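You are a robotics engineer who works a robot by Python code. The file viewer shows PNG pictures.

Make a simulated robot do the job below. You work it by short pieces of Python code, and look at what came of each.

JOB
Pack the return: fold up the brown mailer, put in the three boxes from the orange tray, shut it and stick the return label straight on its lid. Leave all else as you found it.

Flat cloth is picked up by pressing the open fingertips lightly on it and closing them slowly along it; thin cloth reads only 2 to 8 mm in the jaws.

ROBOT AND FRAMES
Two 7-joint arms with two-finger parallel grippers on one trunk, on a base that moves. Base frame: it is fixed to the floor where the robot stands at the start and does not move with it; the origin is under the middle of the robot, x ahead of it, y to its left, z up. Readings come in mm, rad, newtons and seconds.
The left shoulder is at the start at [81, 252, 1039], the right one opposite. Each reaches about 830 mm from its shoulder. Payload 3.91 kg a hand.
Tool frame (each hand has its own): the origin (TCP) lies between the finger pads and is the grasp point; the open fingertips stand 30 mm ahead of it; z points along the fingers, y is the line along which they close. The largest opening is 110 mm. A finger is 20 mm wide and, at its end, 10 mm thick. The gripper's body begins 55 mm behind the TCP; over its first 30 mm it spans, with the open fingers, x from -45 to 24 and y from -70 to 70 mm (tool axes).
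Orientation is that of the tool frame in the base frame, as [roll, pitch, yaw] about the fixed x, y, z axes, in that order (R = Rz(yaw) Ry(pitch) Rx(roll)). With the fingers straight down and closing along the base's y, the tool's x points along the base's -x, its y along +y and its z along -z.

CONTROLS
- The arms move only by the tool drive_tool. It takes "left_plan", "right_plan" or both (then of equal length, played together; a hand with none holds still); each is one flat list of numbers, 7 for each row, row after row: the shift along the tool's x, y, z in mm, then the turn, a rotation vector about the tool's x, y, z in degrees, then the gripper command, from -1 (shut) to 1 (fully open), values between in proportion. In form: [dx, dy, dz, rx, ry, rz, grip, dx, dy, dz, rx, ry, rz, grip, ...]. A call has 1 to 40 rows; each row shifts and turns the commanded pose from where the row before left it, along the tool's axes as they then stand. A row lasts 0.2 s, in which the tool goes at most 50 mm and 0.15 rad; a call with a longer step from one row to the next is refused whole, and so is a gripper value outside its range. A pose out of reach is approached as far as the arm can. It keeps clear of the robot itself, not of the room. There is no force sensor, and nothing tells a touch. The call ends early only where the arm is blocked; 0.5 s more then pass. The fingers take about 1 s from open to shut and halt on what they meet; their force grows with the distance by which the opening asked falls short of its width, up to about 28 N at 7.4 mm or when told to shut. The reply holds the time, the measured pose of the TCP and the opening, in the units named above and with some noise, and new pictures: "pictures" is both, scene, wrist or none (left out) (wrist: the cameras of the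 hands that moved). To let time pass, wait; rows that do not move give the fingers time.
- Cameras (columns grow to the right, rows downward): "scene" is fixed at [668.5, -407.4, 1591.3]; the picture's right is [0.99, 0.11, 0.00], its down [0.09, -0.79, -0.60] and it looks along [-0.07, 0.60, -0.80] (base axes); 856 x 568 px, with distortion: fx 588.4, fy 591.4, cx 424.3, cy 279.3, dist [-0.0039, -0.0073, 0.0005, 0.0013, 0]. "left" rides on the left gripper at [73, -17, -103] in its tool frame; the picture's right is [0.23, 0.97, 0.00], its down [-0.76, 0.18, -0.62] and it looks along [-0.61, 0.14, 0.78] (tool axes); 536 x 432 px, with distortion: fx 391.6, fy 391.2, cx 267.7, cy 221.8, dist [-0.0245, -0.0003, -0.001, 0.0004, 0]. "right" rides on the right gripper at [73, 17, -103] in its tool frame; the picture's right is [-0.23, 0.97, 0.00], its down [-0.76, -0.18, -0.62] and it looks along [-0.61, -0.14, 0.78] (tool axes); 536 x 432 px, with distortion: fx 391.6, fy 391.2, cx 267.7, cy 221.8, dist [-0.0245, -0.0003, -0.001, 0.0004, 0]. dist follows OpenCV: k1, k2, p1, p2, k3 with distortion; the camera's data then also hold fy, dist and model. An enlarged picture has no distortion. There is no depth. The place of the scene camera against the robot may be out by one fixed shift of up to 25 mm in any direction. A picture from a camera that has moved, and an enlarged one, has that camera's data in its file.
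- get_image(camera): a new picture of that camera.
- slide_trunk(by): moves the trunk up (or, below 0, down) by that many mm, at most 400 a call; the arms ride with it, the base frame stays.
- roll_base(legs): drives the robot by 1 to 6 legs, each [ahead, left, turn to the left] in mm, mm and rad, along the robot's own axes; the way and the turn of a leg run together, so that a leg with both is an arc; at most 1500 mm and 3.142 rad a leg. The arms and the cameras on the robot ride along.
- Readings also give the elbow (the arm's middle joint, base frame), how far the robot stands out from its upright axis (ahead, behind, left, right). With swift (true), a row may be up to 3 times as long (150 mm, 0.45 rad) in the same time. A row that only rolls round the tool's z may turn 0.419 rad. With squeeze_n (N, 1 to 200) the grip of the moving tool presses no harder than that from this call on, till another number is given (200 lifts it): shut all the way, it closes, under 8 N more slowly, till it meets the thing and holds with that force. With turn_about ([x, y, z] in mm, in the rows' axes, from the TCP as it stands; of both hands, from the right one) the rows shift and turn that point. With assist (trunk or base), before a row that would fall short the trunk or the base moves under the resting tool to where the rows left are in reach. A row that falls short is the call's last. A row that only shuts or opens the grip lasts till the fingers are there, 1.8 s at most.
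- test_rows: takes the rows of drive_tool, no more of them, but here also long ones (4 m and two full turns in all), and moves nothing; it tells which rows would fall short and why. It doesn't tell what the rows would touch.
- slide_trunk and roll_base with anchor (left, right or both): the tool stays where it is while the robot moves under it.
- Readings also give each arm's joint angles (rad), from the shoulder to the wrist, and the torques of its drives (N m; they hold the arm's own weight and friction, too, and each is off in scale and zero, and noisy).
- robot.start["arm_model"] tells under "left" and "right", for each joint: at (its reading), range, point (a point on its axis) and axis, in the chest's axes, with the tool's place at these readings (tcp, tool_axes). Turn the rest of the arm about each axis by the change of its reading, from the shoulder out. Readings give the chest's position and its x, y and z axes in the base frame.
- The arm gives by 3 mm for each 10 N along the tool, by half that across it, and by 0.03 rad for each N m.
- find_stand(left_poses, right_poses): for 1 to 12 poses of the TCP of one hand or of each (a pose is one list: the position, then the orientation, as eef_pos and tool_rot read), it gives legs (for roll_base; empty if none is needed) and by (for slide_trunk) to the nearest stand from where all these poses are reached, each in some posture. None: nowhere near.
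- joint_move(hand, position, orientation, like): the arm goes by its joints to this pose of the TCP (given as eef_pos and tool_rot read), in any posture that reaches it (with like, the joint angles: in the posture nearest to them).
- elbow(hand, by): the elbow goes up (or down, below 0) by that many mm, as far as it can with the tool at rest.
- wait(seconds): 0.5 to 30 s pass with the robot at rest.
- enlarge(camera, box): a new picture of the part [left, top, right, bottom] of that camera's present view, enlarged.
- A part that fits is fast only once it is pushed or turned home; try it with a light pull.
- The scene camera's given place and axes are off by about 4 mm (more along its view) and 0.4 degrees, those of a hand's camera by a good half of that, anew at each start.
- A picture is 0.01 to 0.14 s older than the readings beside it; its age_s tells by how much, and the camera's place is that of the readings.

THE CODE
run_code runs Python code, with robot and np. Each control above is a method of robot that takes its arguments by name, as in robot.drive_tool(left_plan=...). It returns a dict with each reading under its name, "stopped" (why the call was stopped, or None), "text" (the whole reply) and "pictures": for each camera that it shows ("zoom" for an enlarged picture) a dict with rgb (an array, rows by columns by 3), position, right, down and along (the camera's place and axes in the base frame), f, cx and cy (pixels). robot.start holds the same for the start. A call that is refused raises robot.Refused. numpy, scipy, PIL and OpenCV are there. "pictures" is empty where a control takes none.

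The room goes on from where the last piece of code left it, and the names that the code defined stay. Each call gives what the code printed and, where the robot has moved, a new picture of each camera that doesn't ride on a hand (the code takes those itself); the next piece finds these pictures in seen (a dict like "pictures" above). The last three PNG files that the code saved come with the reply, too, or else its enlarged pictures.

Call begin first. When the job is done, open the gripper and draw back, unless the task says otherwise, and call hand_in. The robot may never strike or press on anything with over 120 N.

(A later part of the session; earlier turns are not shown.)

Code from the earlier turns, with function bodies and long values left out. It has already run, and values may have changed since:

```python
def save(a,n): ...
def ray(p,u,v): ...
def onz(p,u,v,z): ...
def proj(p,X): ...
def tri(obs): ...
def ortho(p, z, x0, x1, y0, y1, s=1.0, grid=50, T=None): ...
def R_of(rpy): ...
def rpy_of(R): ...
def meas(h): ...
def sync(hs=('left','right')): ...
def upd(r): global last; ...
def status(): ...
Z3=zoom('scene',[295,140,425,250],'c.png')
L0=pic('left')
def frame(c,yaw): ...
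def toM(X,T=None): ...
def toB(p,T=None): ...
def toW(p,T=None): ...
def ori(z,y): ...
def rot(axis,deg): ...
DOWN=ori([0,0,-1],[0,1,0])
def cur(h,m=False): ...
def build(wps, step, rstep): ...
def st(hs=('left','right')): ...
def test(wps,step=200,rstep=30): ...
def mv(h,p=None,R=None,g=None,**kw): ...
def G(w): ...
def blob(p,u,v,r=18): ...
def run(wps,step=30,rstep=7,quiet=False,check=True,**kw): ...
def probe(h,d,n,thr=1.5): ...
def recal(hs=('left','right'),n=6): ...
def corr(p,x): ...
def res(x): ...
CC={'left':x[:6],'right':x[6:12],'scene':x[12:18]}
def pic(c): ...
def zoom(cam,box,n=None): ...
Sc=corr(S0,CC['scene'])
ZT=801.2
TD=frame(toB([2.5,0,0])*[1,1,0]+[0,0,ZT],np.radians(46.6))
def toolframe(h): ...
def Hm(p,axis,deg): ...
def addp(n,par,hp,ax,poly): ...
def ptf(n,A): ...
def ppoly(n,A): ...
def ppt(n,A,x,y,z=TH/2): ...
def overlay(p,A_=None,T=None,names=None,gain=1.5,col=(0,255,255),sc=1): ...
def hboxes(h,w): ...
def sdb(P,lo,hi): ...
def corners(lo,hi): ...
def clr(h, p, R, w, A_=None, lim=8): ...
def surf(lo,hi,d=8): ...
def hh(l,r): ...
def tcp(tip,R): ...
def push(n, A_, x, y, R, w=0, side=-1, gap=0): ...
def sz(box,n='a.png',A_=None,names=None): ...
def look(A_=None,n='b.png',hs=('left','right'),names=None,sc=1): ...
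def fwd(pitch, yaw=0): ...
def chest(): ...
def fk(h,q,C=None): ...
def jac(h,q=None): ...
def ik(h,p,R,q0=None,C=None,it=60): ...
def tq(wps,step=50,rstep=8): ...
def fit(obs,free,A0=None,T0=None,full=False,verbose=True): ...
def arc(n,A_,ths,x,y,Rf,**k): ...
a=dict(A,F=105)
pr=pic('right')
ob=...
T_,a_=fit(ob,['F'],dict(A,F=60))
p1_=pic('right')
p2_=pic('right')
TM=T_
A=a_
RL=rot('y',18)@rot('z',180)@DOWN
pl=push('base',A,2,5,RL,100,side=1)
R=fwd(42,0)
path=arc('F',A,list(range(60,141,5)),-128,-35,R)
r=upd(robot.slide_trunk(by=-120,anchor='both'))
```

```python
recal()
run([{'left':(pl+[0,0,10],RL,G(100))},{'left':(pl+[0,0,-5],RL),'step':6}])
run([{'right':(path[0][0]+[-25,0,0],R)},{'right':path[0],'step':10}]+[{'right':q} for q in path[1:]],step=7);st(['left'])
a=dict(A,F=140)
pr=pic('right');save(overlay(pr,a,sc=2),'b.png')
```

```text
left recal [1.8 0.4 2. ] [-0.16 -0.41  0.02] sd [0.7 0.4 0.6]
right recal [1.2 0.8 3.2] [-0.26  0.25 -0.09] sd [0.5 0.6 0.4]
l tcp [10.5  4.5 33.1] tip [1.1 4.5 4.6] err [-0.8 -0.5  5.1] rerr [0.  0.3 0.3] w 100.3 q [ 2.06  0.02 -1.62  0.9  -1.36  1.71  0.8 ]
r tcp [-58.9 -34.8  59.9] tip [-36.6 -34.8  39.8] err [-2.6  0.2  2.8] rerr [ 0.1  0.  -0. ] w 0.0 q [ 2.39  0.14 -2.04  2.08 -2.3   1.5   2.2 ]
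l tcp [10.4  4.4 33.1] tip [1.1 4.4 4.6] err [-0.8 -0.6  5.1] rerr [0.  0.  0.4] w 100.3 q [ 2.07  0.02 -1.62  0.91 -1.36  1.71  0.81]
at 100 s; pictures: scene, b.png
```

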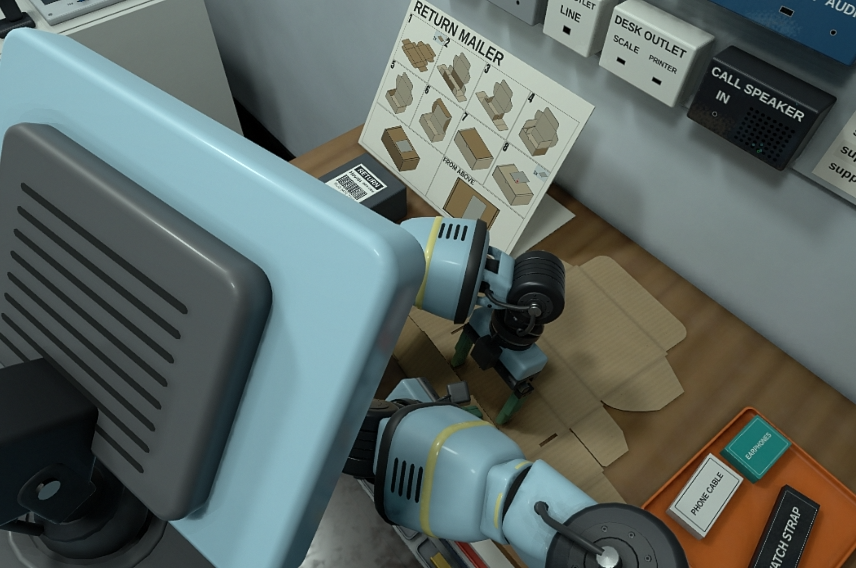

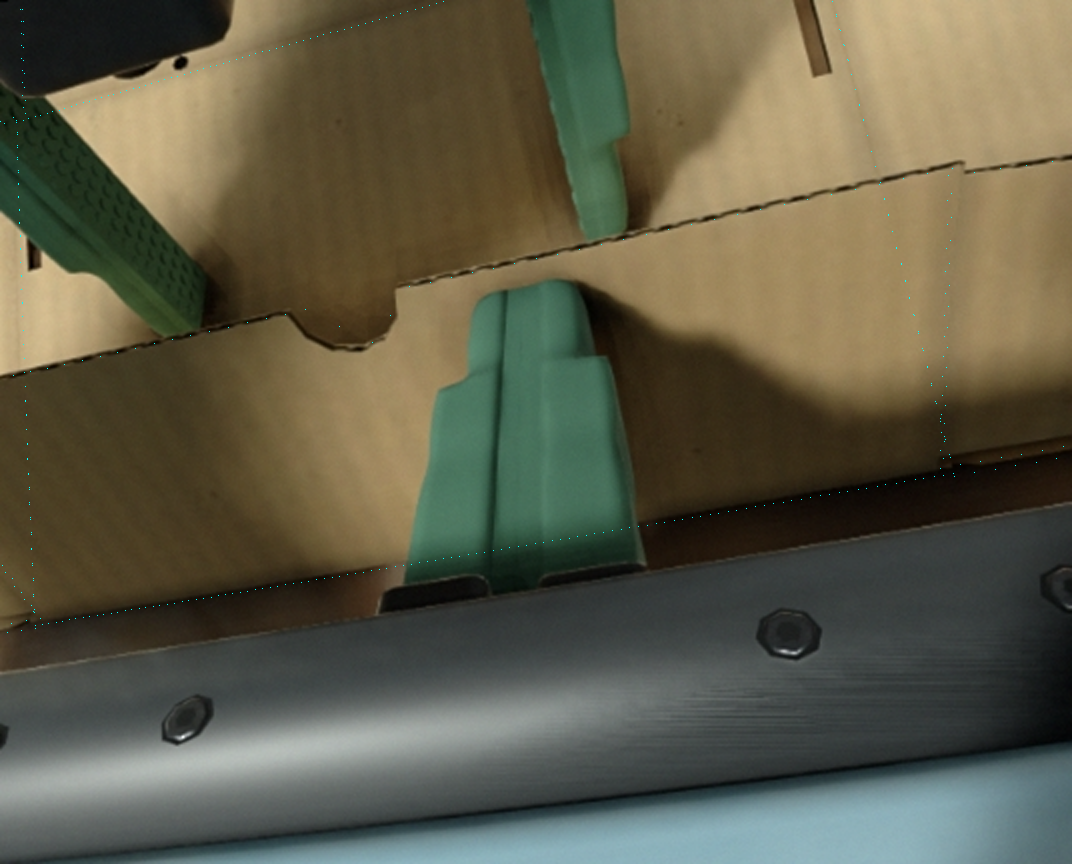

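```python
ob=[(pr,'F',-140.6,-11,397/2,287/2),(pr,'F',-140.6,11,288/2,313/2),(pr,'F',-140.6,-112.7,964/2,162/2),(pr,'base',23.6,108.5,35/2,268/2),(pr,'base',23.6,-108.5,822/2,75/2),(pr,'base',-74,-112,945/2,466/2)]
T_,a_=fit(ob,['F'],dict(A,F=135))
run([{'right':q} for q in path[::-1][1:15:2]]+[{'right':(path[2][0]+[-15,0,15],R)}],step=12)
pr=pic('right');save(overlay(pr,dict(A,F=85),sc=2),'b.png')
```

```text
dx,dy,yaw,dz,roll,pitch [ 2.   0.4  0.2  0.  -0.   0. ] {'F': 133.7} res [0.8 1.  0.7 0.5 0.3 2.1]
r tcp [-138.4  -34.5   84. ] tip [-116.2  -34.4   63.9] err [-0.1  0.5  0.6] rerr [0.1 0.2 0.1] w 0.0 q [ 2.42  0.06 -1.95  2.27 -2.19  1.69  2.37]
at 103 s; pictures: scene, b.png
```

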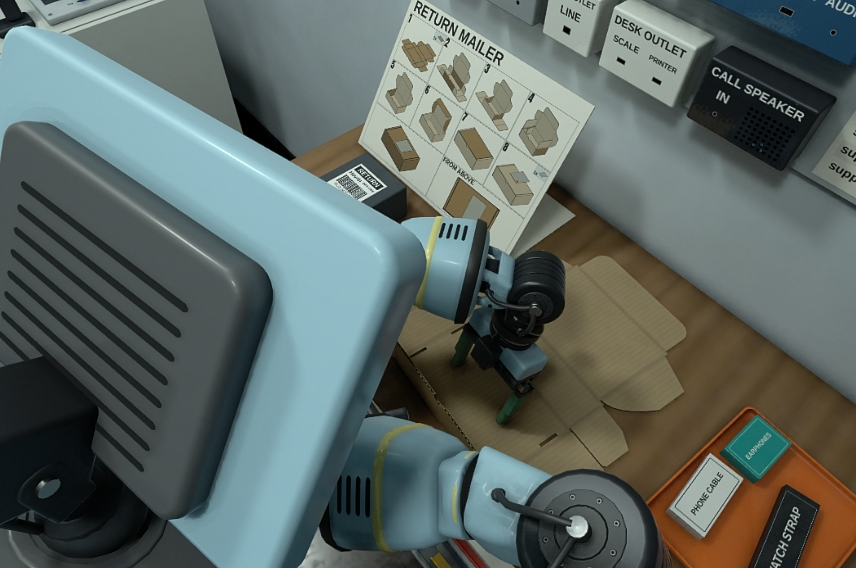

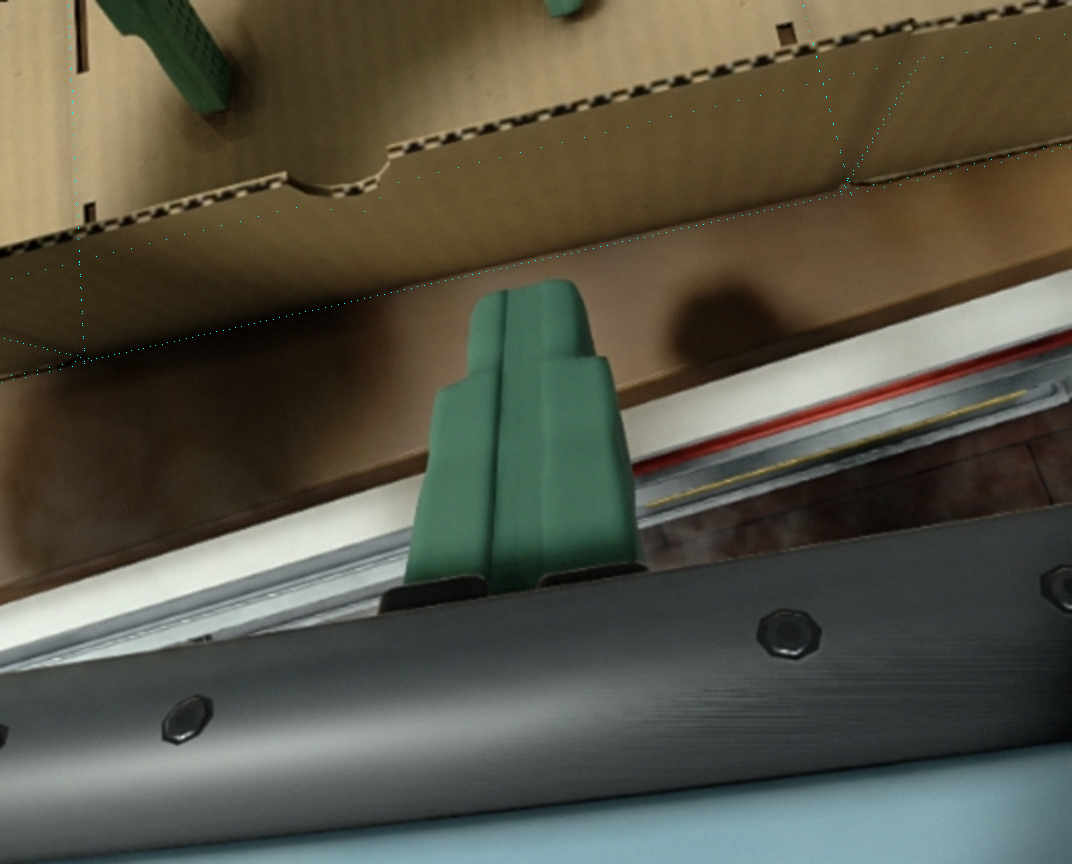

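```python
ob=[(pr,'F',-140.6,-11,388/2,148/2),(pr,'F',-140.6,11,286/2,173/2),(pr,'F',-140.6,-112.7,914/2,19/2),(pr,'base',23.6,108.5,82/2,71/2),(pr,'base',-23.6,108.5,89/2,203/2),(pr,'base',-23.6,-108.5,785/2,24/2),(pr,'base',-74,-112,848/2,182/2)]
T_,a_=fit(ob,['F'],dict(A,F=88))
TM=T_;A=a_;W=TM.copy()
print(toW(TD[:3,3]),np.degrees(np.arctan2(TM[1,0],TM[0,0])))
```

```text
dx,dy,yaw,dz,roll,pitch [2.  0.5 0.3 0.  0.  0. ] {'F': 89.0} res [0.7 1.1 0.6 1.1 0.9 1.2 3.6]
[-128.061    0.152   -0.002] 40.31955372297463
at 103 s; pictures: none, as the robot has not moved
```

```python
run([{'left':(cur('left')[0]+[0,0,25],None,None)},{'left':([-30,70,160],rot('z',150)@DOWN,G(40)),'right':([-130,-160,150],rot('z',-175)@DOWN,1)}])
run([{'left':([-60,70,160],rot('z',90)@DOWN),'right':([20,-300,170],rot('z',-90)@DOWN,1)},{'right':([140,-330,200],rot('z',-10)@DOWN,1)}],rstep=8)
V1=pic('right')
mv('right',[170,-400,190],rot('z',30)@DOWN)
V2=pic('right')
mv('right',[-50,-330,190],rot('z',0)@DOWN)
V3=zoom('scene',[620,390,856,568],'a.png')
save(np.hstack([overlay(V1,names=[],sc=1.5),overlay(V2,names=[],sc=1.5)]),'b.png')
```

```text
l tcp [-31.1  70.9 160.8] tip [-31.   71.  130.8] err [-1.1  0.9  0.8] rerr [ 0.2 -0.1 -0. ] w 40.2 q [ 2.27  0.4  -1.5   1.58 -1.44  1.7   0.58]
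r tcp [-129.7 -160.8  150.4] tip [-129.8 -160.7  120.4] err [ 0.3 -0.8  0.4] rerr [0.2 0.2 0.2] w 110.3 q [ 2.48  0.68 -1.7   2.14 -1.3   1.5   1.44]
l tcp [-60.9  70.1 159.6] tip [-60.8  70.3 129.6] err [-0.9  0.1 -0.4] rerr [ 0.3 -0.1  0.5] w 40.2 q [ 2.23  0.44 -1.46  1.72 -1.46  1.71 -0.37]
r tcp [ 139.8 -329.7  200.3] tip [ 139.9 -329.6  170.3] err [-0.2  0.3  0.3] rerr [ 0.2 -0.2  0.4] w 110.3 q [ 2.32  0.55 -1.56  0.88 -1.52  1.76 -2.55]
Traceback (most recent call last):
  File "code33", line 5, in <module>
    mv('right',[170,-400,190],rot('z',30)@DOWN)
    ~~^^^^^^^^^^^^^^^^^^^^^^^^^^^^^^^^^^^^^^^^^
  File "code12", line 58, in mv
    def mv(h,p=None,R=None,g=None,**kw): return run([{h:(p,R,g)}],**kw)
                                                ~~~^^^^^^^^^^^^^^^^^^^^
  File "code15", line 9, in run
    raise RuntimeError('chunk %d: '%i+t['text'])
RuntimeError: chunk 0: right hand would fall short: row 4, 5, 6 (row 4: joint 7 at its end (1 is at the shoulder); short by 12.0 mm and 0.122 rad; another posture of the arm reaches the last pose; with assist the robot looks for a place from which the rows are in reach)
at 110 s; pictures: scene
```

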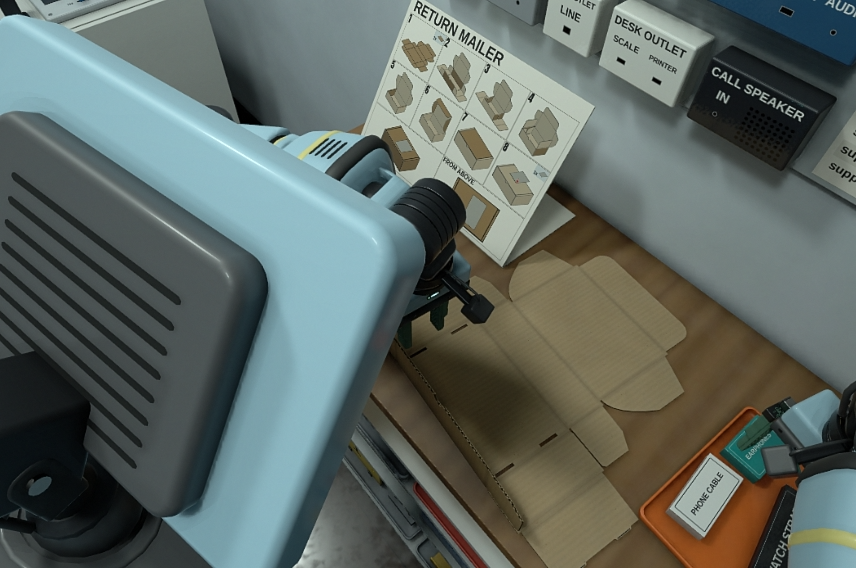

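```python
mv('right',[170,-330,170],rot('z',-70)@DOWN)
V2=pic('right')
mv('right',[-20,-380,190],rot('z',-70)@DOWN)
V3=zoom('scene',[620,390,856,568],'a.png')
save(np.hstack([overlay(V1,names=[],sc=1.5),overlay(V2,names=[],sc=1.5)]),'b.png')
```

```text
r tcp [ 170.6 -329.7  170. ] tip [ 170.6 -329.6  140. ] err [0.6 0.3 0. ] rerr [0.2 0.1 0.1] w 110.3 q [ 2.27  0.41 -1.57  0.59 -1.54  1.71 -1.65]
r tcp [ -19.7 -379.5  189.8] tip [ -19.5 -379.4  159.8] err [ 0.3  0.5 -0.2] rerr [ 0.2 -0.3  0.1] w 110.3 q [ 2.35  1.09 -1.51  1.77 -1.42  1.79 -1.13]
at 114 s; pictures: scene, a.png, b.png
```

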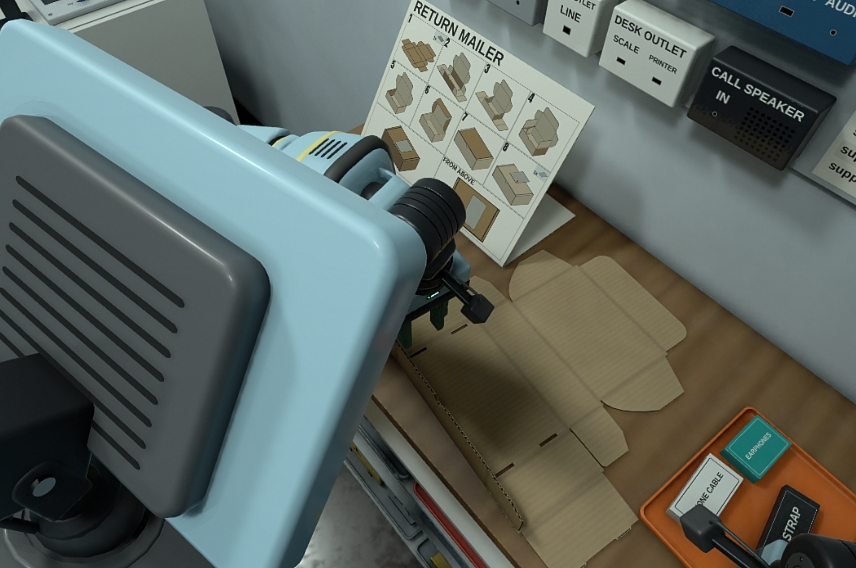

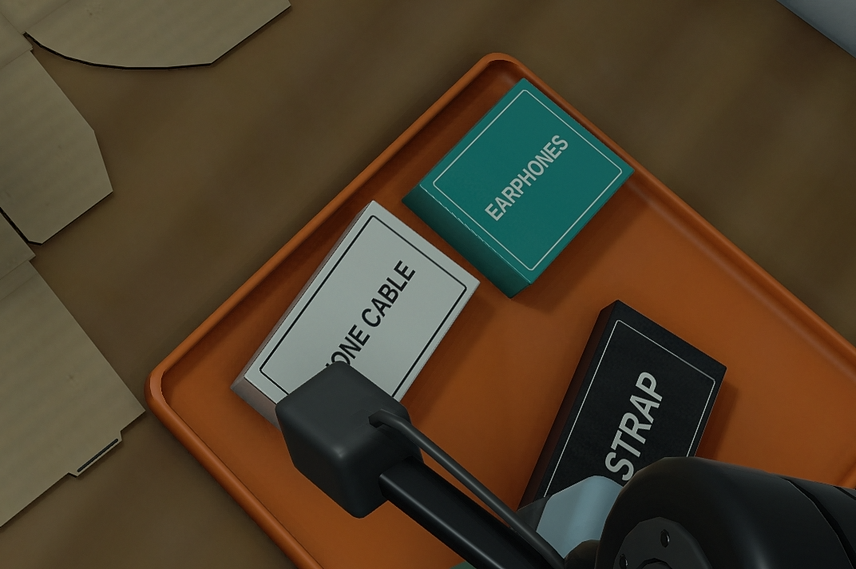

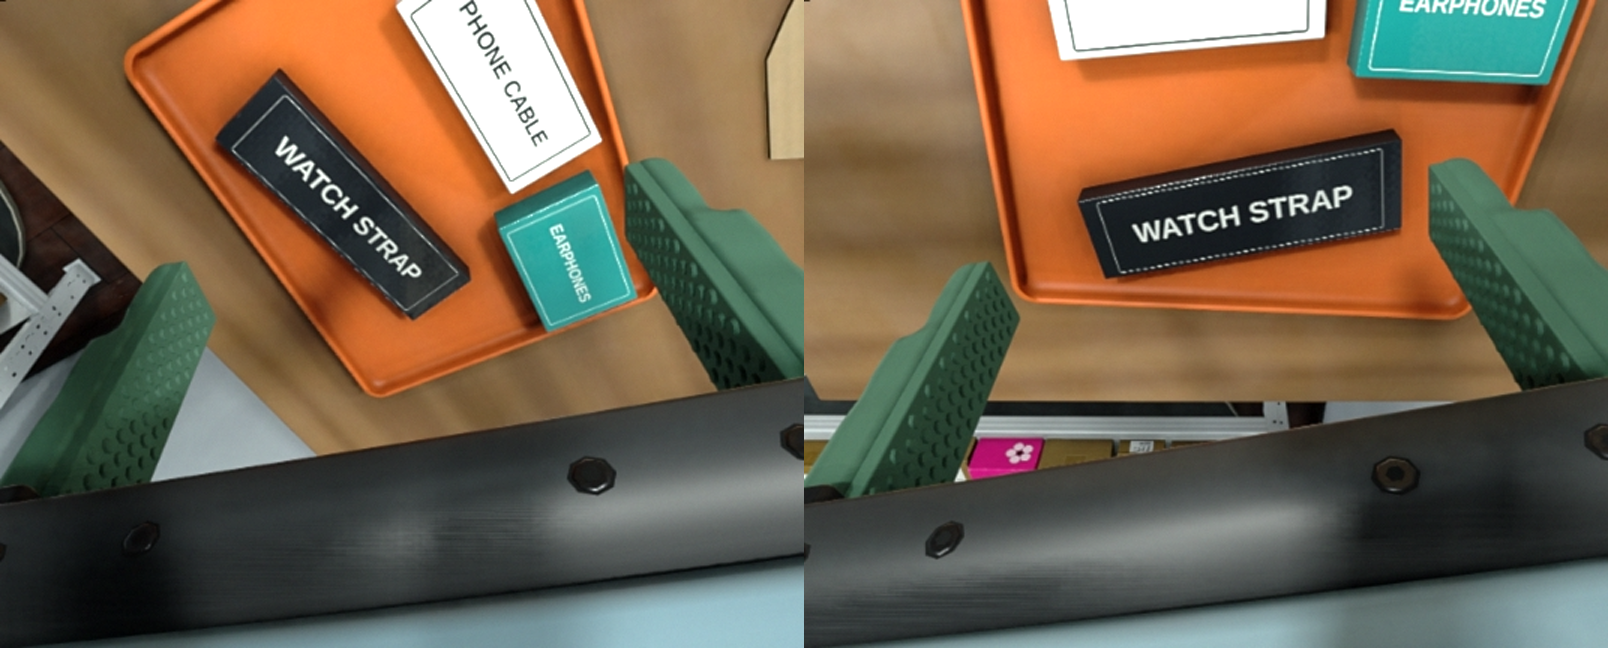

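```python
f=lambda u,v:((u+.5)/1.5-.5,(v+.5)/1.5-.5)
g=lambda u,v:f(u-804,v)
def T3(o):
    X,e=tri(o);return toW(X,TD).round(1),e
print('ear');
for o in ([(V3,525,79),(V1,*f(636,297))],[(V3,634,170),(V1,*f(548,331)),(V2,*g(1547,85))],[(V3,529,285),(V1,*f(499,225)),(V2,*g(1356,77))],[(V3,418,186),(V1,*f(598,183))]): print(T3(o))
print('cable')
for o in ([(V3,373,201),(V1,*f(601,141))],[(V3,479,284),(V1,*f(512,193)),(V2,*g(1324,37))],[(V3,356,467),(V1,*f(396,7)),(V2,*g(1061,60))]): print(T3(o))
print('strap')
for o in ([(V3,618,300),(V1,*f(469,278)),(V2,*g(1401,139))],[(V3,726,368),(V1,*f(413,319)),(V2,*g(1400,228))],[(V1,*f(218,143)),(V2,*g(1106,277))],[(V1,*f(281,79)),(V2,*g(1080,199))]): print(T3(o))
print('tray')
for o in ([(V1,*f(373,396)),(V2,*g(1462,320))],[(V1,*f(125,65)),(V2,*g(1015,298))]): print(T3(o))
print([toW(onz(V3,*q,ZT+14),TD).round(0) for q in((146,388),(497,53))])
print(toW(TM[:3,3],TD))
Z3c=corr(Z3,CC['scene']);L0c=corr(L0,CC['left'])
print('label',[T3(o) for o in ([(Z3c,161,271),(L0c,425,101)],[(Z3c,292,400),(L0c,346,143)],[(Z3c,435,123),(L0c,467,194)])])
print('card',[toW(onz(Sc,*q,ZT),TD).round(0) for q in((503,266),(575,217),(359,143))])
```

```text
ear
(array([ 403. , -294.1,   18.7]), [1.4, 1.4])
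(array([ 397.2, -347.3,   24.6]), [1.8, 1.2, 0.6])
(array([ 320.8, -346.2,   19.4]), [1.4, 0.3, 1.2])
(array([ 330.8, -291.5,    5.8]), [0.7, 0.7])
cable
(array([ 309.7, -283. ,    5.5]), [0.4, 0.4])
(array([ 306.9, -332.6,   17.2]), [1.5, 1.5, 0.5])
(array([ 202.8, -341.8,   20.8]), [1.0, 1.2, 0.4])
strap
(array([ 346. , -373.9,   15.5]), [1.6, 1.4, 0.3])
(array([ 353.1, -415.5,   19.1]), [1.6, 1.1, 0.6])
(array([ 211.4, -445.4,   21.1]), [1.6, 1.6])
(array([ 203. , -402.2,   20.6]), [0.6, 0.6])
tray
(array([ 401. , -473. ,   15.4]), [0.2, 0.2])
(array([ 163. , -458.5,   21.1]), [1.5, 1.5])
[array([ 166., -270.,   14.]), array([ 406., -279.,   14.])]
[127.276 -14.16    0.   ]
label [(array([126.2, 431. ,  72.8]), [0.1, 0.1]), (array([126.3, 354.8,  72.4]), [0.8, 0.8]), (array([241.7, 433.1,  74.3]), [2.6, 2.6])]
card [array([321., 137.,   0.]), array([504., 136.,   0.]), array([316., 555.,   0.])]
at 114 s; pictures: none, as the robot has not moved
```

```python
RG=rot('z',90)@DOWN
pg=tcp([-74.6,45,18],RG)
print(clr('left',pg,RG,30))
run([{'left':(pg+[0,0,70],RG,G(30))},{'left':(pg,RG),'step':15}])
look(hs=('left',),sc=1.5)
mv('left',g=-1)
d=TM[:3,:3].T@TD[:3,:3]@np.array([-35,0,0])
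mv('left',pg+d+[0,0,1],step=8)
TM[:3,3]=toB(d);W=TM.copy()
def about(p,R,c,axis,deg):
    Q=rot(axis,deg);c=np.array(c,float);return c+Q@(p-c),Q@R
run([{'left':about(pg+[0,0,1],RG,[-74,0,1],'y',-t)} for t in range(4,37,4)])
def tilt(T,deg): return T@Hm([-74,0,0],'y',-deg)
zs=zoom('scene',[380,200,740,540]);save(overlay(zs,dict(A,B=-7,lid=-4),tilt(TM,20)),'a.png')
```

```text
{}
l tcp [-77.8  45.6  48.7] tip [-77.8  45.8  18.7] err [-3.2  0.6  0.7] rerr [ 0.3 -0.   0. ] w 30.5 q [ 2.06  0.4  -1.58  1.77 -1.64  1.55 -0.3 ]
l tcp [-74.8  44.1  48.8] tip [-74.8  44.3  18.8] err [-0.2 -0.9  0.8] rerr [ 0.3 -0.  -0.1] w 2.5 q [ 2.06  0.4  -1.58  1.77 -1.64  1.55 -0.3 ]
l tcp [-110.4   40.8   49.4] tip [-110.4   40.9   19.4] err [-1.  -0.4  0.4] rerr [ 0.3 -0.1  0. ] w 2.5 q [ 2.06  0.43 -1.58  1.9  -1.65  1.56 -0.18]
l tcp [-103.7   44.7   40.4] tip [-86.2  44.9  16. ] err [-1.  -0.3  0.9] rerr [0.2 0.3 0.3] w 2.5 q [ 2.05  0.44 -1.79  2.34 -2.4   1.62  0.28]
at 121 s; pictures: scene, b.png, a.png
```

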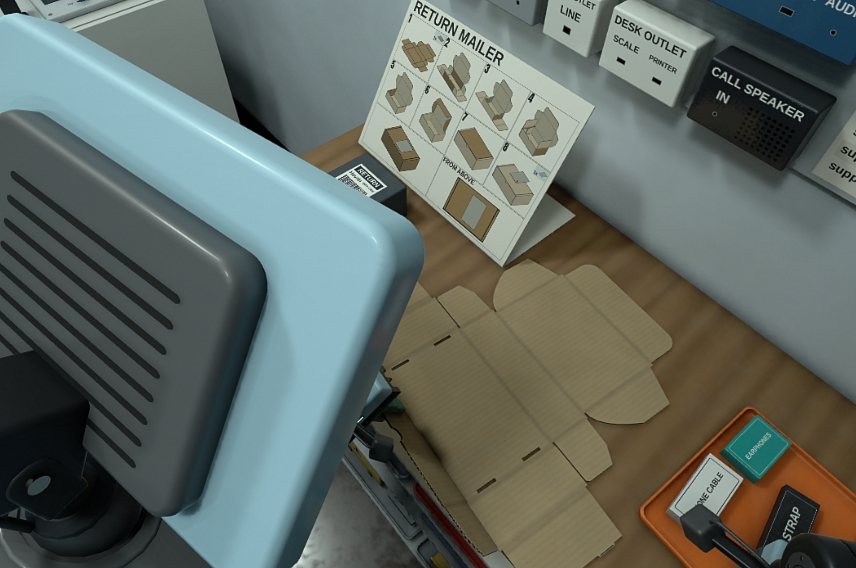

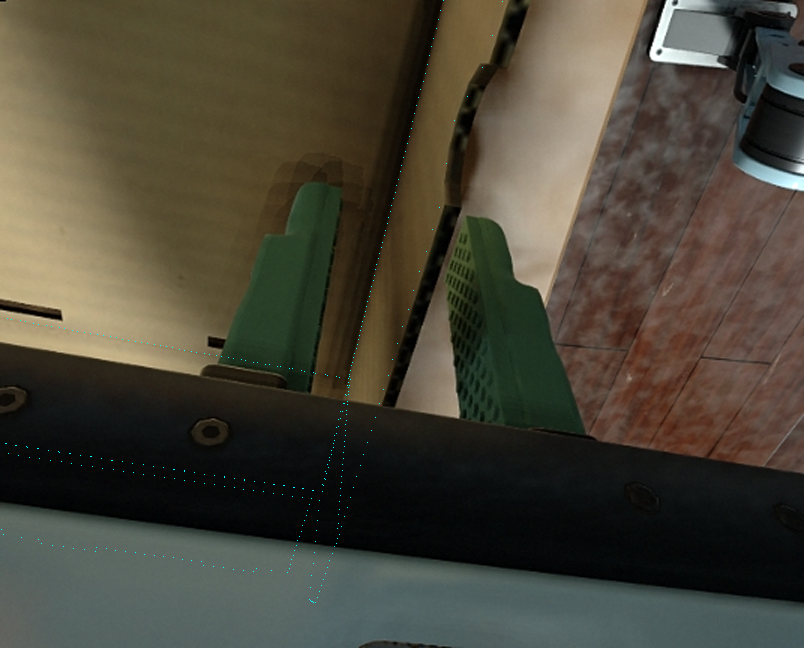

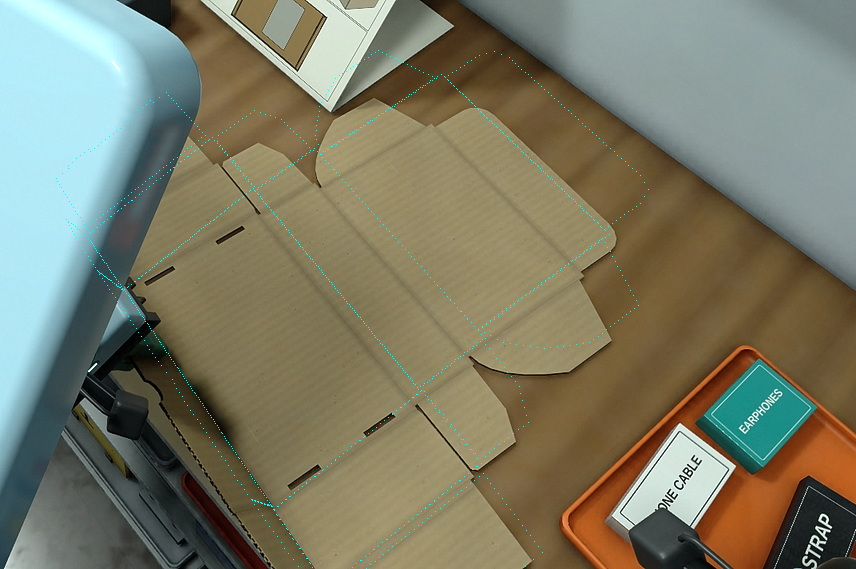

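```python
ob=[(zs,'base',-39,108.5,160,276),(zs,'base',39,108.5,230,235),(zs,'base',-39,-108.5,304,477),(zs,'base',39,-108.5,379,424),(zs,'DR',257,-162.7,611,340),(zs,'DL',257,162.7,374,98),(zs,'eBR',123,-181.2,515,441),(zs,'eBL',123,181.2,259,143)]
T_,a_=fit(ob,[],A,full=True)
mv('left',g=G(80))
pl_=pic('left');save(overlay(pl_,dict(A,F=70),sc=2),'b.png')
```

```text
dx,dy,yaw,dz,roll,pitch [ 0.4  1.5  0.2 -3.3  0.2 -0.4] {} res [0.2 0.6 0.5 0.  0.4 0.4 0.2 0.6]
l tcp [-103.6   44.7   40.4] tip [-86.1  44.9  16. ] err [-0.9 -0.3  0.9] rerr [0.2 0.3 0.3] w 80.1 q [ 2.05  0.44 -1.79  2.34 -2.4   1.61  0.28]
at 122 s; pictures: scene, b.png
```

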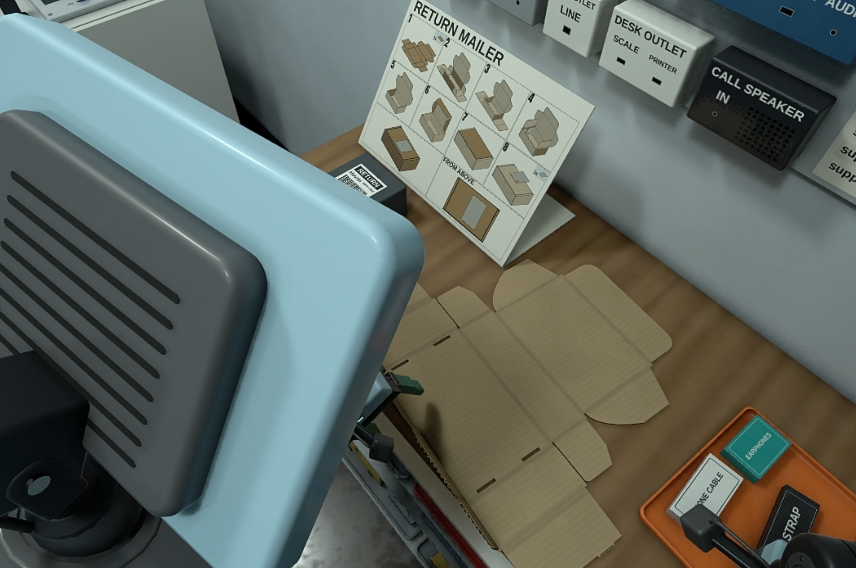

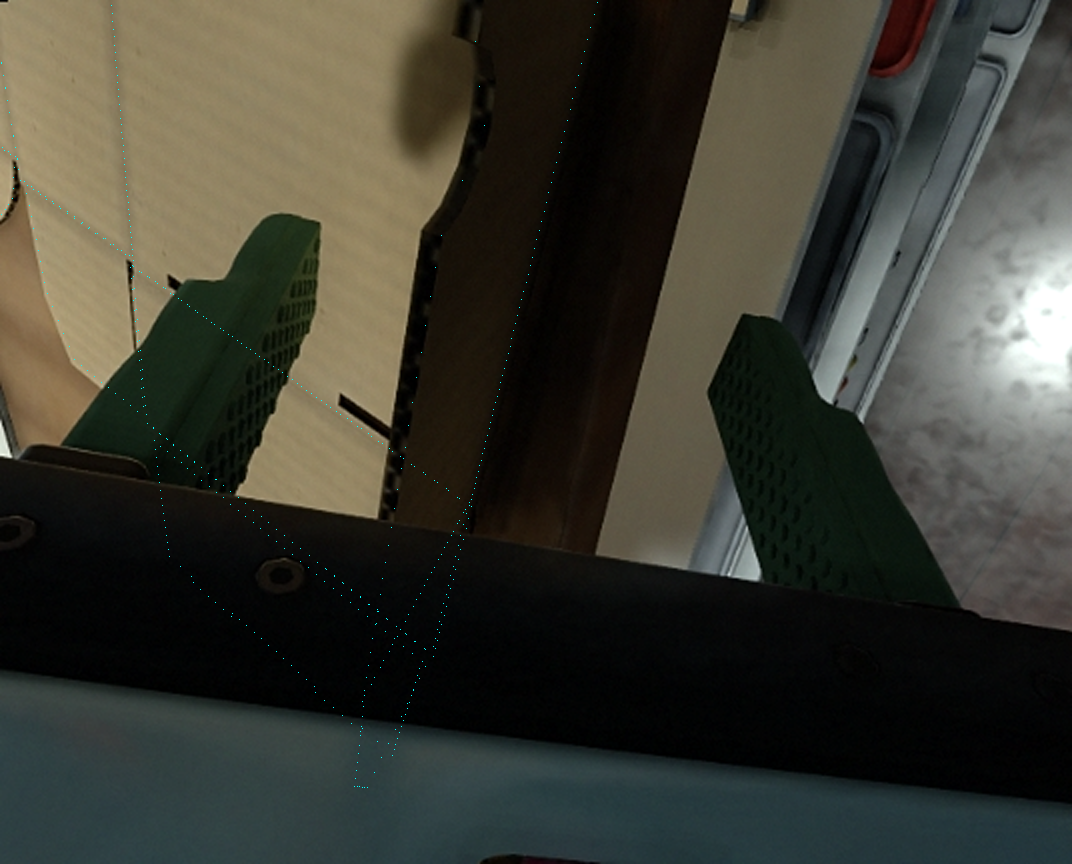

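```python
ob=[(zs,'base',-39,108.5,160,276),(zs,'base',39,108.5,230,235),(zs,'base',-39,-108.5,304,477),(zs,'base',39,-108.5,379,424),(zs,'DR',257,-162.7,611,340),(zs,'DL',257,162.7,374,98),(zs,'eBR',123,-181.2,515,441),(zs,'eBL',123,181.2,259,143)]
TM,_=fit(ob,[],A);W=TM.copy();A['F']=69
p,R=cur('left')
run([{'left':(p-70*R[:,2],R)},{'left':([-90,45,150],RG)},{'left':([-10,5,110],rot('z',180)@DOWN,G(100))}],rstep=8)
RL=rot('y',18)@rot('z',180)@DOWN
pl=push('base',A,2,5,RL,100,side=1)
run([{'left':(pl+[0,0,10],RL,G(100))},{'left':(pl+[0,0,-5],RL),'step':6}])
R=fwd(42,0)
path=arc('F',A,list(range(65,141,5)),-128,-35,R)
run([{'right':([-130,-200,170],rot('z',-175)@DOWN,-1)},{'right':(path[0][0]+[-25,0,30],R)}],rstep=8)
run([{'right':(path[0][0]+[-15,0,0],R)},{'right':path[0],'step':10}]+[{'right':q} for q in path[1:]],step=7);st(['left'])
pr=pic('right')
run([{'right':q} for q in path[::-1][1:14:2]]+[{'right':(path[1][0]+[-15,0,15],R)}],step=12)
pr2=pic('right');save(overlay(pr,dict(A,F=134),sc=1.5),'a.png');save(overlay(pr2,dict(A,F=89),sc=2),'b.png')
```

```text
dx,dy,yaw,dz,roll,pitch [-0.7  0.7  0.2 -0.   0.  -0. ] {} res [0.6 0.2 0.6 0.2 1.1 0.4 0.6 0.9]
l tcp [ -9.5   4.4 108.9] tip [-9.8  4.5 78.9] err [ 0.5 -0.6 -1.1] rerr [0.1 0.6 0.3] w 100.2 q [ 2.14  0.25 -1.5   1.56 -1.55  1.65  1.23]
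l tcp [11.3  6.3 33.1] tip [2.  6.4 4.6] err [0.1 1.3 5.1] rerr [0.1 0.2 0.1] w 100.0 q [ 2.    0.1  -1.54  1.13 -1.44  1.72  0.96]
r tcp [-153.2  -34.9   96.1] tip [-130.8  -34.7   76.1] err [-0.5  0.1  0.3] rerr [ 0.4 -0.1 -0.1] w 0.2 q [ 2.44 -0.03 -1.9   2.37 -2.11  1.78  2.51]
r tcp [-59.3 -33.   60.8] tip [-37.  -32.7  40.7] err [-3.1  2.   3.7] rerr [ 0.4 -0.   0.2] w 0.2 q [ 2.37  0.1  -2.08  2.15 -2.32  1.55  2.3 ]
l tcp [11.2  5.3 33.1] tip [2.  5.3 4.5] err [-0.1  0.3  5.1] rerr [ 0.1 -0.2  0.1] w 100.1 q [ 1.98  0.1  -1.55  1.12 -1.44  1.71  0.95]
r tcp [-138.3  -34.1   83.9] tip [-116.   -34.    63.8] err [0.  0.9 0.5] rerr [ 0.3 -0.   0.1] w 0.2 q [ 2.39 -0.   -1.96  2.33 -2.19  1.76  2.48]
at 140 s; pictures: scene, a.png, b.png
```

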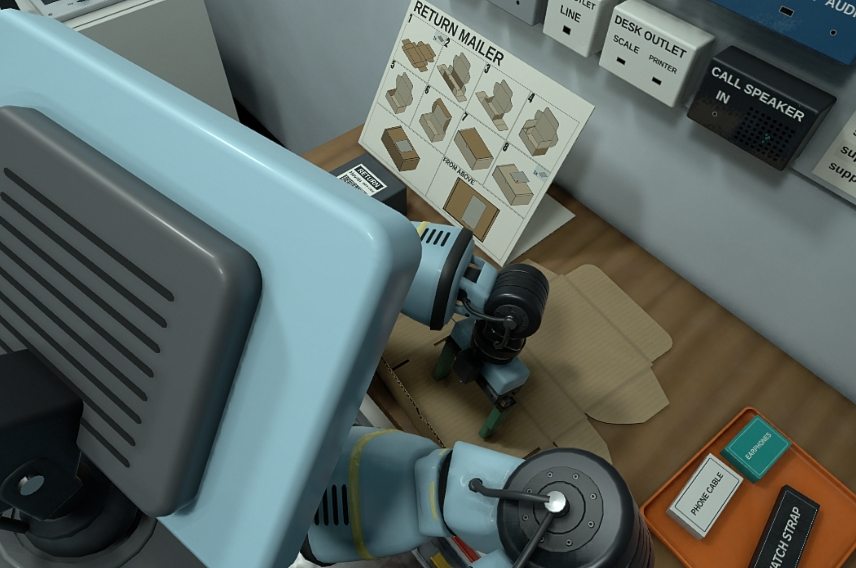

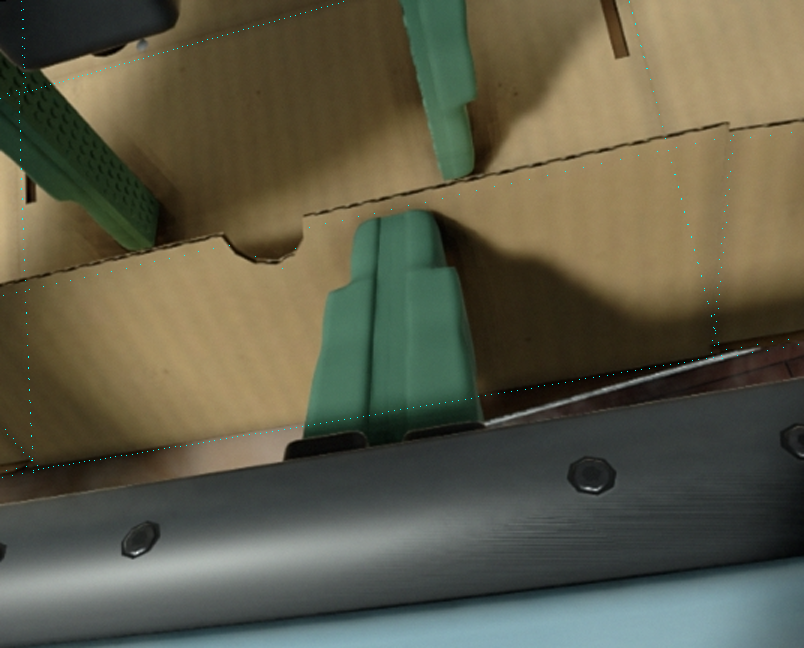

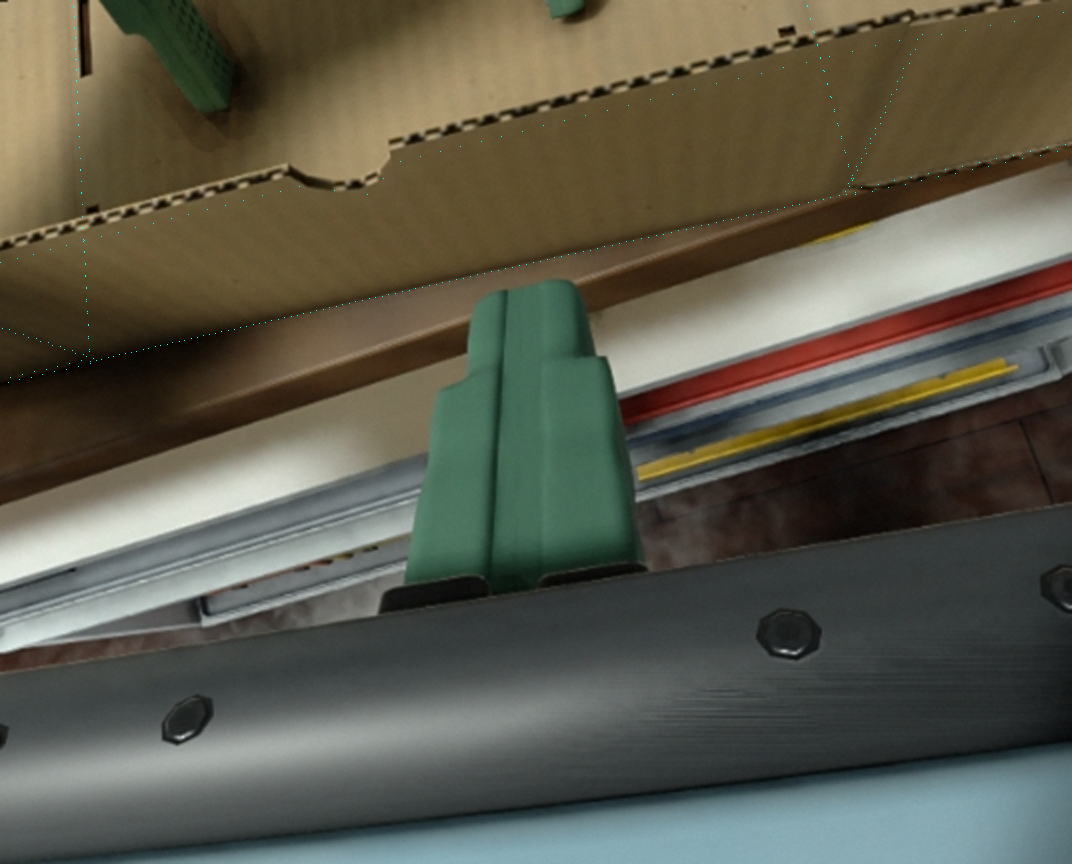

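```python
A['F']=90
p,R=cur('left')
run([{'left':(p+[0,0,25],None),'right':(cur('right')[0]+[-10,-30,50],None)},{'left':([-10,20,130],rot('z',170)@DOWN,G(30)),'right':([-130,-220,170],fwd(60,20))},{'left':(pg+[0,0,80],RG),'right':([0,-290,170],fwd(50,60))}],rstep=8)
run([{'left':(pg,RG),'step':15}]);mv('left',g=-1)
RS=fwd(22,80)
pr0=tcp([175,-100,35],RS)
print(tq([{'right':(pr0+[-20,-110,80],RS)},{'right':(pr0+[-15,-85,30],RS)},{'right':(pr0,RS)}]+[{'right':(tcp([74+115*np.cos(t),-100,115*np.sin(t)],RS),RS)} for t in np.radians([30,60,90,120,140])]))
print(ik('right',pr0,RS))
def lifted(f):
    Q=rot('x',-12*f)@rot('y',10*f);c=np.array([-74,0,0.])
    return c+[8*f,0,100*f]+Q@(pg-c),Q@RG
print(tq([{'left':lifted(f)} for f in (.5,1)]))
```

```text
Traceback (most recent call last):
  File "code39", line 4, in <module>
    run([{'left':(p+[0,0,25],None),'right':(cur('right')[0]+[-10,-30,50],None)},{'left':([-10,20,130],rot('z',170)@DOWN,G(30)),'right':([-130,-220,170],fwd(60,20))},{'left':(pg+[0,0,80],RG),'right':([0,-290,170],fwd(50,60))}],rstep=8)
    ~~~^^^^^^^^^^^^^^^^^^^^^^^^^^^^^^^^^^^^^^^^^^^^^^^^^^^^^^^^^^^^^^^^^^^^^^^^^^^^^^^^^^^^^^^^^^^^^^^^^^^^^^^^^^^^^^^^^^^^^^^^^^^^^^^^^^^^^^^^^^^^^^^^^^^^^^^^^^^^^^^^^^^^^^^^^^^^^^^^^^^^^^^^^^^^^^^^^^^^^^^^^^^^^^^^^^^^^^^^^^^^^^^^^^^
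  File "code15", line 9, in run
    raise RuntimeError('chunk %d: '%i+t['text'])
RuntimeError: chunk 0: right hand would fall short: row 3, 4, 5, 6, 7, 8, 9, 10, 11, 12, 13, 14, 15, 16, 17, 18 (row 3: joint 4 at its end (1 is at the shoulder); short by 10.0 mm and 0.035 rad; another posture of the arm reaches the last pose; with assist the robot looks for a place from which the rows are in reach)
at 140 s; pictures: scene
```

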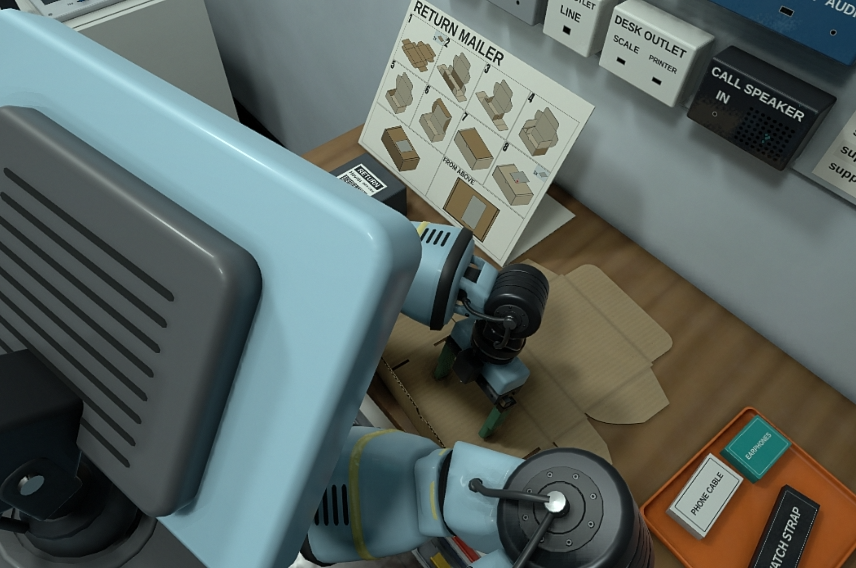

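```python
run([{'left':(p+[0,0,25],None),'right':(cur('right')[0]+[0,-10,45],fwd(60,0))},{'left':([-10,20,130],rot('z',170)@DOWN,G(30)),'right':([-100,-200,150],fwd(80,25))},{'left':(pg+[0,0,80],RG),'right':([20,-270,170],fwd(55,65))}],rstep=8)
run([{'left':(pg,RG),'step':15}]);mv('left',g=-1)
RS=fwd(22,80)
pr0=tcp([175,-100,35],RS)
print(tq([{'right':(pr0+[-20,-110,80],RS)},{'right':(pr0+[-15,-85,30],RS)},{'right':(pr0,RS)}]+[{'right':(tcp([74+115*np.cos(t),-100,115*np.sin(t)],RS),RS)} for t in np.radians([30,60,90,120,140])]))
print(ik('right',pr0,RS))
def lifted(f):
    Q=rot('x',-12*f)@rot('y',10*f);c=np.array([-74,0,0.])
    return c+[8*f,0,100*f]+Q@(pg-c),Q@RG
print(tq([{'left':lifted(f)} for f in (.5,1)]))
```

```text
l tcp [-74.5  45.1 128.5] tip [-74.5  45.2  98.5] err [0.1 0.1 0.5] rerr [0.2 0.  0.2] w 29.9 q [ 2.12  0.42 -1.45  1.9  -1.53  1.69 -0.18]
r tcp [  19.8 -268.2  171.8] tip [  27.1 -252.7  147.2] err [-0.2  1.8  1.8] rerr [-0.1  0.1 -0.3] w 0.2 q [ 2.24  1.19 -1.58  1.98 -1.32  1.07 -0.28]
l tcp [-75.3  44.9  48.7] tip [-75.3  45.   18.7] err [-0.7 -0.1  0.7] rerr [0.2 0.  0.2] w 29.9 q [ 2.01  0.43 -1.53  1.9  -1.67  1.6  -0.19]
l tcp [-75.2  44.9  48.7] tip [-75.2  44.9  18.7] err [-0.6 -0.1  0.7] rerr [0.1 0.  0.2] w 2.9 q [ 2.01  0.43 -1.53  1.9  -1.68  1.6  -0.19]
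every row is in reach
(array([ 1.721,  0.592, -1.295,  1.09 , -0.726,  0.847, -1.381]), 0.0, array([-133., -439.,  163.]))
every row is in reach
at 147 s; pictures: scene
```

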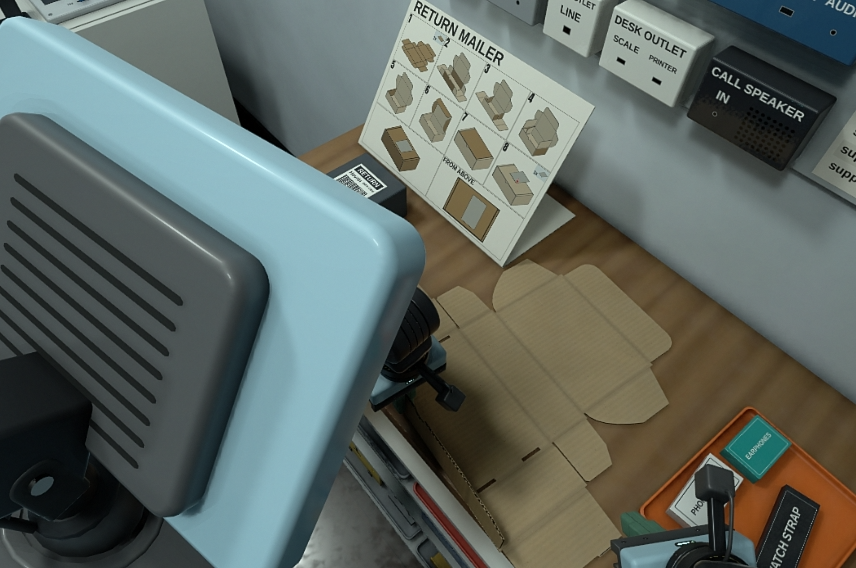

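```python
mv('right',pr0+[-5,-140,85],RS)
run([{'left':lifted(f)} for f in np.linspace(.1,1,10)])
def blankT():
    # frame of the front wall from the left grip
    p,R=cur('left');Q=R@RG.T;D=np.eye(4);D[:3,:3]=Q;D[:3,3]=p-Q@pg;return TM@D
Tl=blankT()@Hm([-74,0,0],'y',6)
zs=zoom('scene',[380,200,740,540]);save(overlay(zs,dict(A,F=84,B=6,lid=5),Tl),'a.png')
pr=pic('right');save(overlay(pr,dict(A,F=84,B=6,lid=5),Tl,sc=1.5),'b.png')
```

```text
r tcp [ 163.9 -265.5  132.8] tip [ 168.7 -238.   121.7] err [-1.2  1.9  1.6] rerr [0.2 0.2 0. ] w 0.2 q [ 1.86  0.86 -1.3   1.13 -0.61  1.1  -1.38]
l tcp [-59.5  53.8 136.8] tip [-64.8  47.7 107.9] err [-1.2 -0.  -0.2] rerr [-0.   0.2  0.1] w 2.9 q [ 2.05  0.49 -1.34  1.76 -1.35  1.65 -0.38]
at 151 s; pictures: scene, a.png, b.png
```

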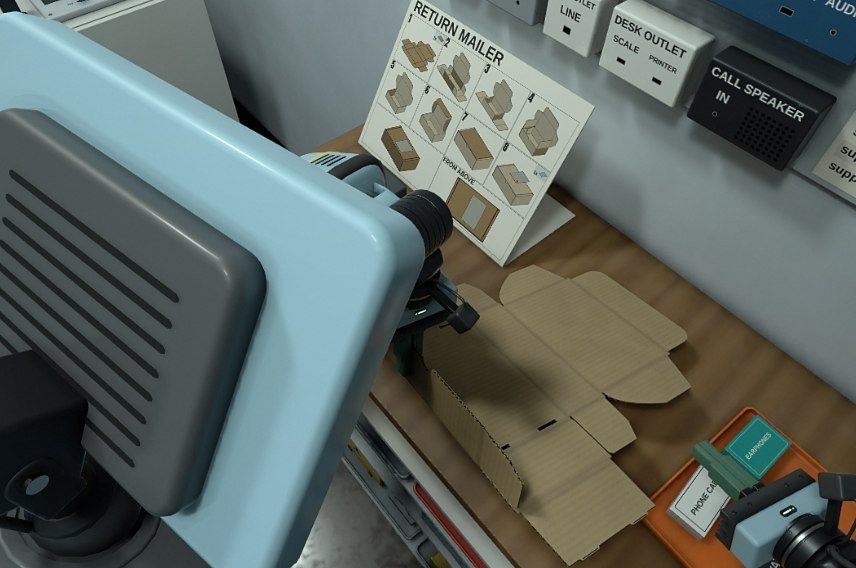

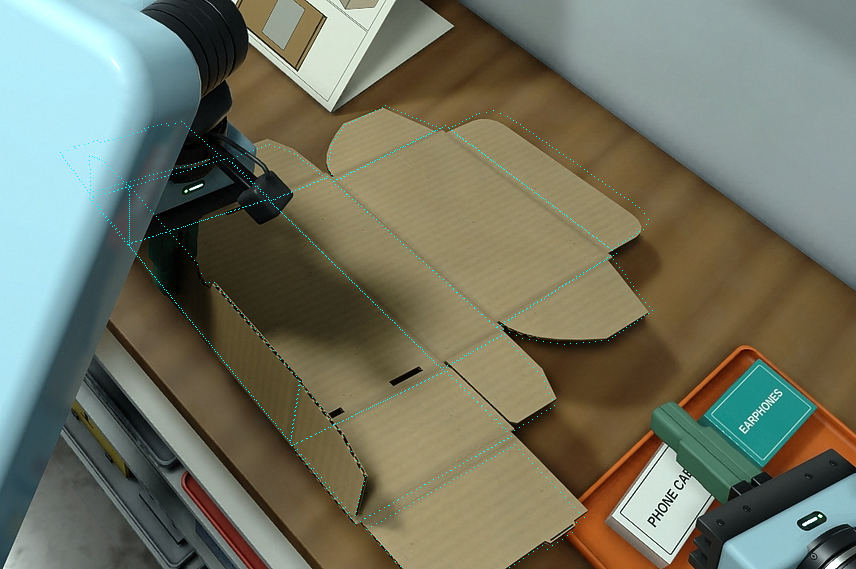

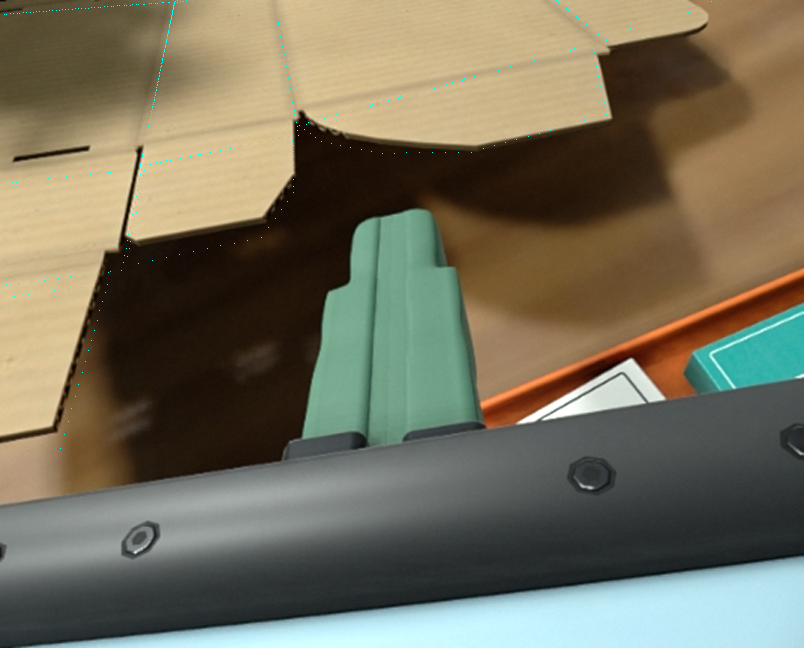

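```python
ob=[(zs,'base',39,-108.5,406,376),(zs,'DR',257,-162.7,648,312),(zs,'DL',257,162.7,383,108),(zs,'eBR',123,-181.2,556,399),(zs,'IR',67.8,-254.8,586,510),(zs,'eFR',-123,-181.2,366,480),(zs,'lid',284.5,-104.7,611,255),(zs,'B',142,104.7,330,176),
(pr,'DR',257,-162.7,*f(611,117)),(pr,'lid',284.5,-104.7,*f(608,50)),(pr,'eBR',123,-181.2,*f(265,218)),(pr,'base',39,-108.5,*f(51,153)),(pr,'IR',67.8,-254.8,*f(55,429))]
Tl,al=fit(ob,['F','B','lid','SR'],dict(A,F=84,B=6,lid=5),Tl,full=True)
for q in ((173,-146),(204,-162.7),(180,-104)): print(toW(toB(ppt('DR',al,*q),Tl)))
def clrT(h,p,R,w,a,T,lim=8):
    D=np.linalg.inv(T)@W;o=clr(h,toB(p,D),D[:3,:3]@R,w,a,lim);o.pop('desk',None);return o
print(clrT('right',pr0,RS,0,al,Tl,25))
```

```text
dx,dy,yaw,dz,roll,pitch [-0.   0.9  0.4  1.  -0.1 -5.9] {'F': 91.2, 'B': -4.1, 'lid': 5.0, 'SR': -1.3} res [1.2 1.4 0.7 1.3 0.6 0.2 1.5 1.5 2.6 1.7 1.7 1.3 0.5]
[ 175.862 -151.871   77.808]
[ 206.575 -169.036   76.403]
[ 182.5   -110.972   67.998]
{'B': ('fin-', 21.3), 'lid': ('tip+', 16.7), 'eBR': ('body', -4.1), 'SR': ('body', 23.0), 'IR': ('wrist', 23.2), 'DR': ('fin+', 8.6)}
at 151 s; pictures: none, as the robot has not moved
```

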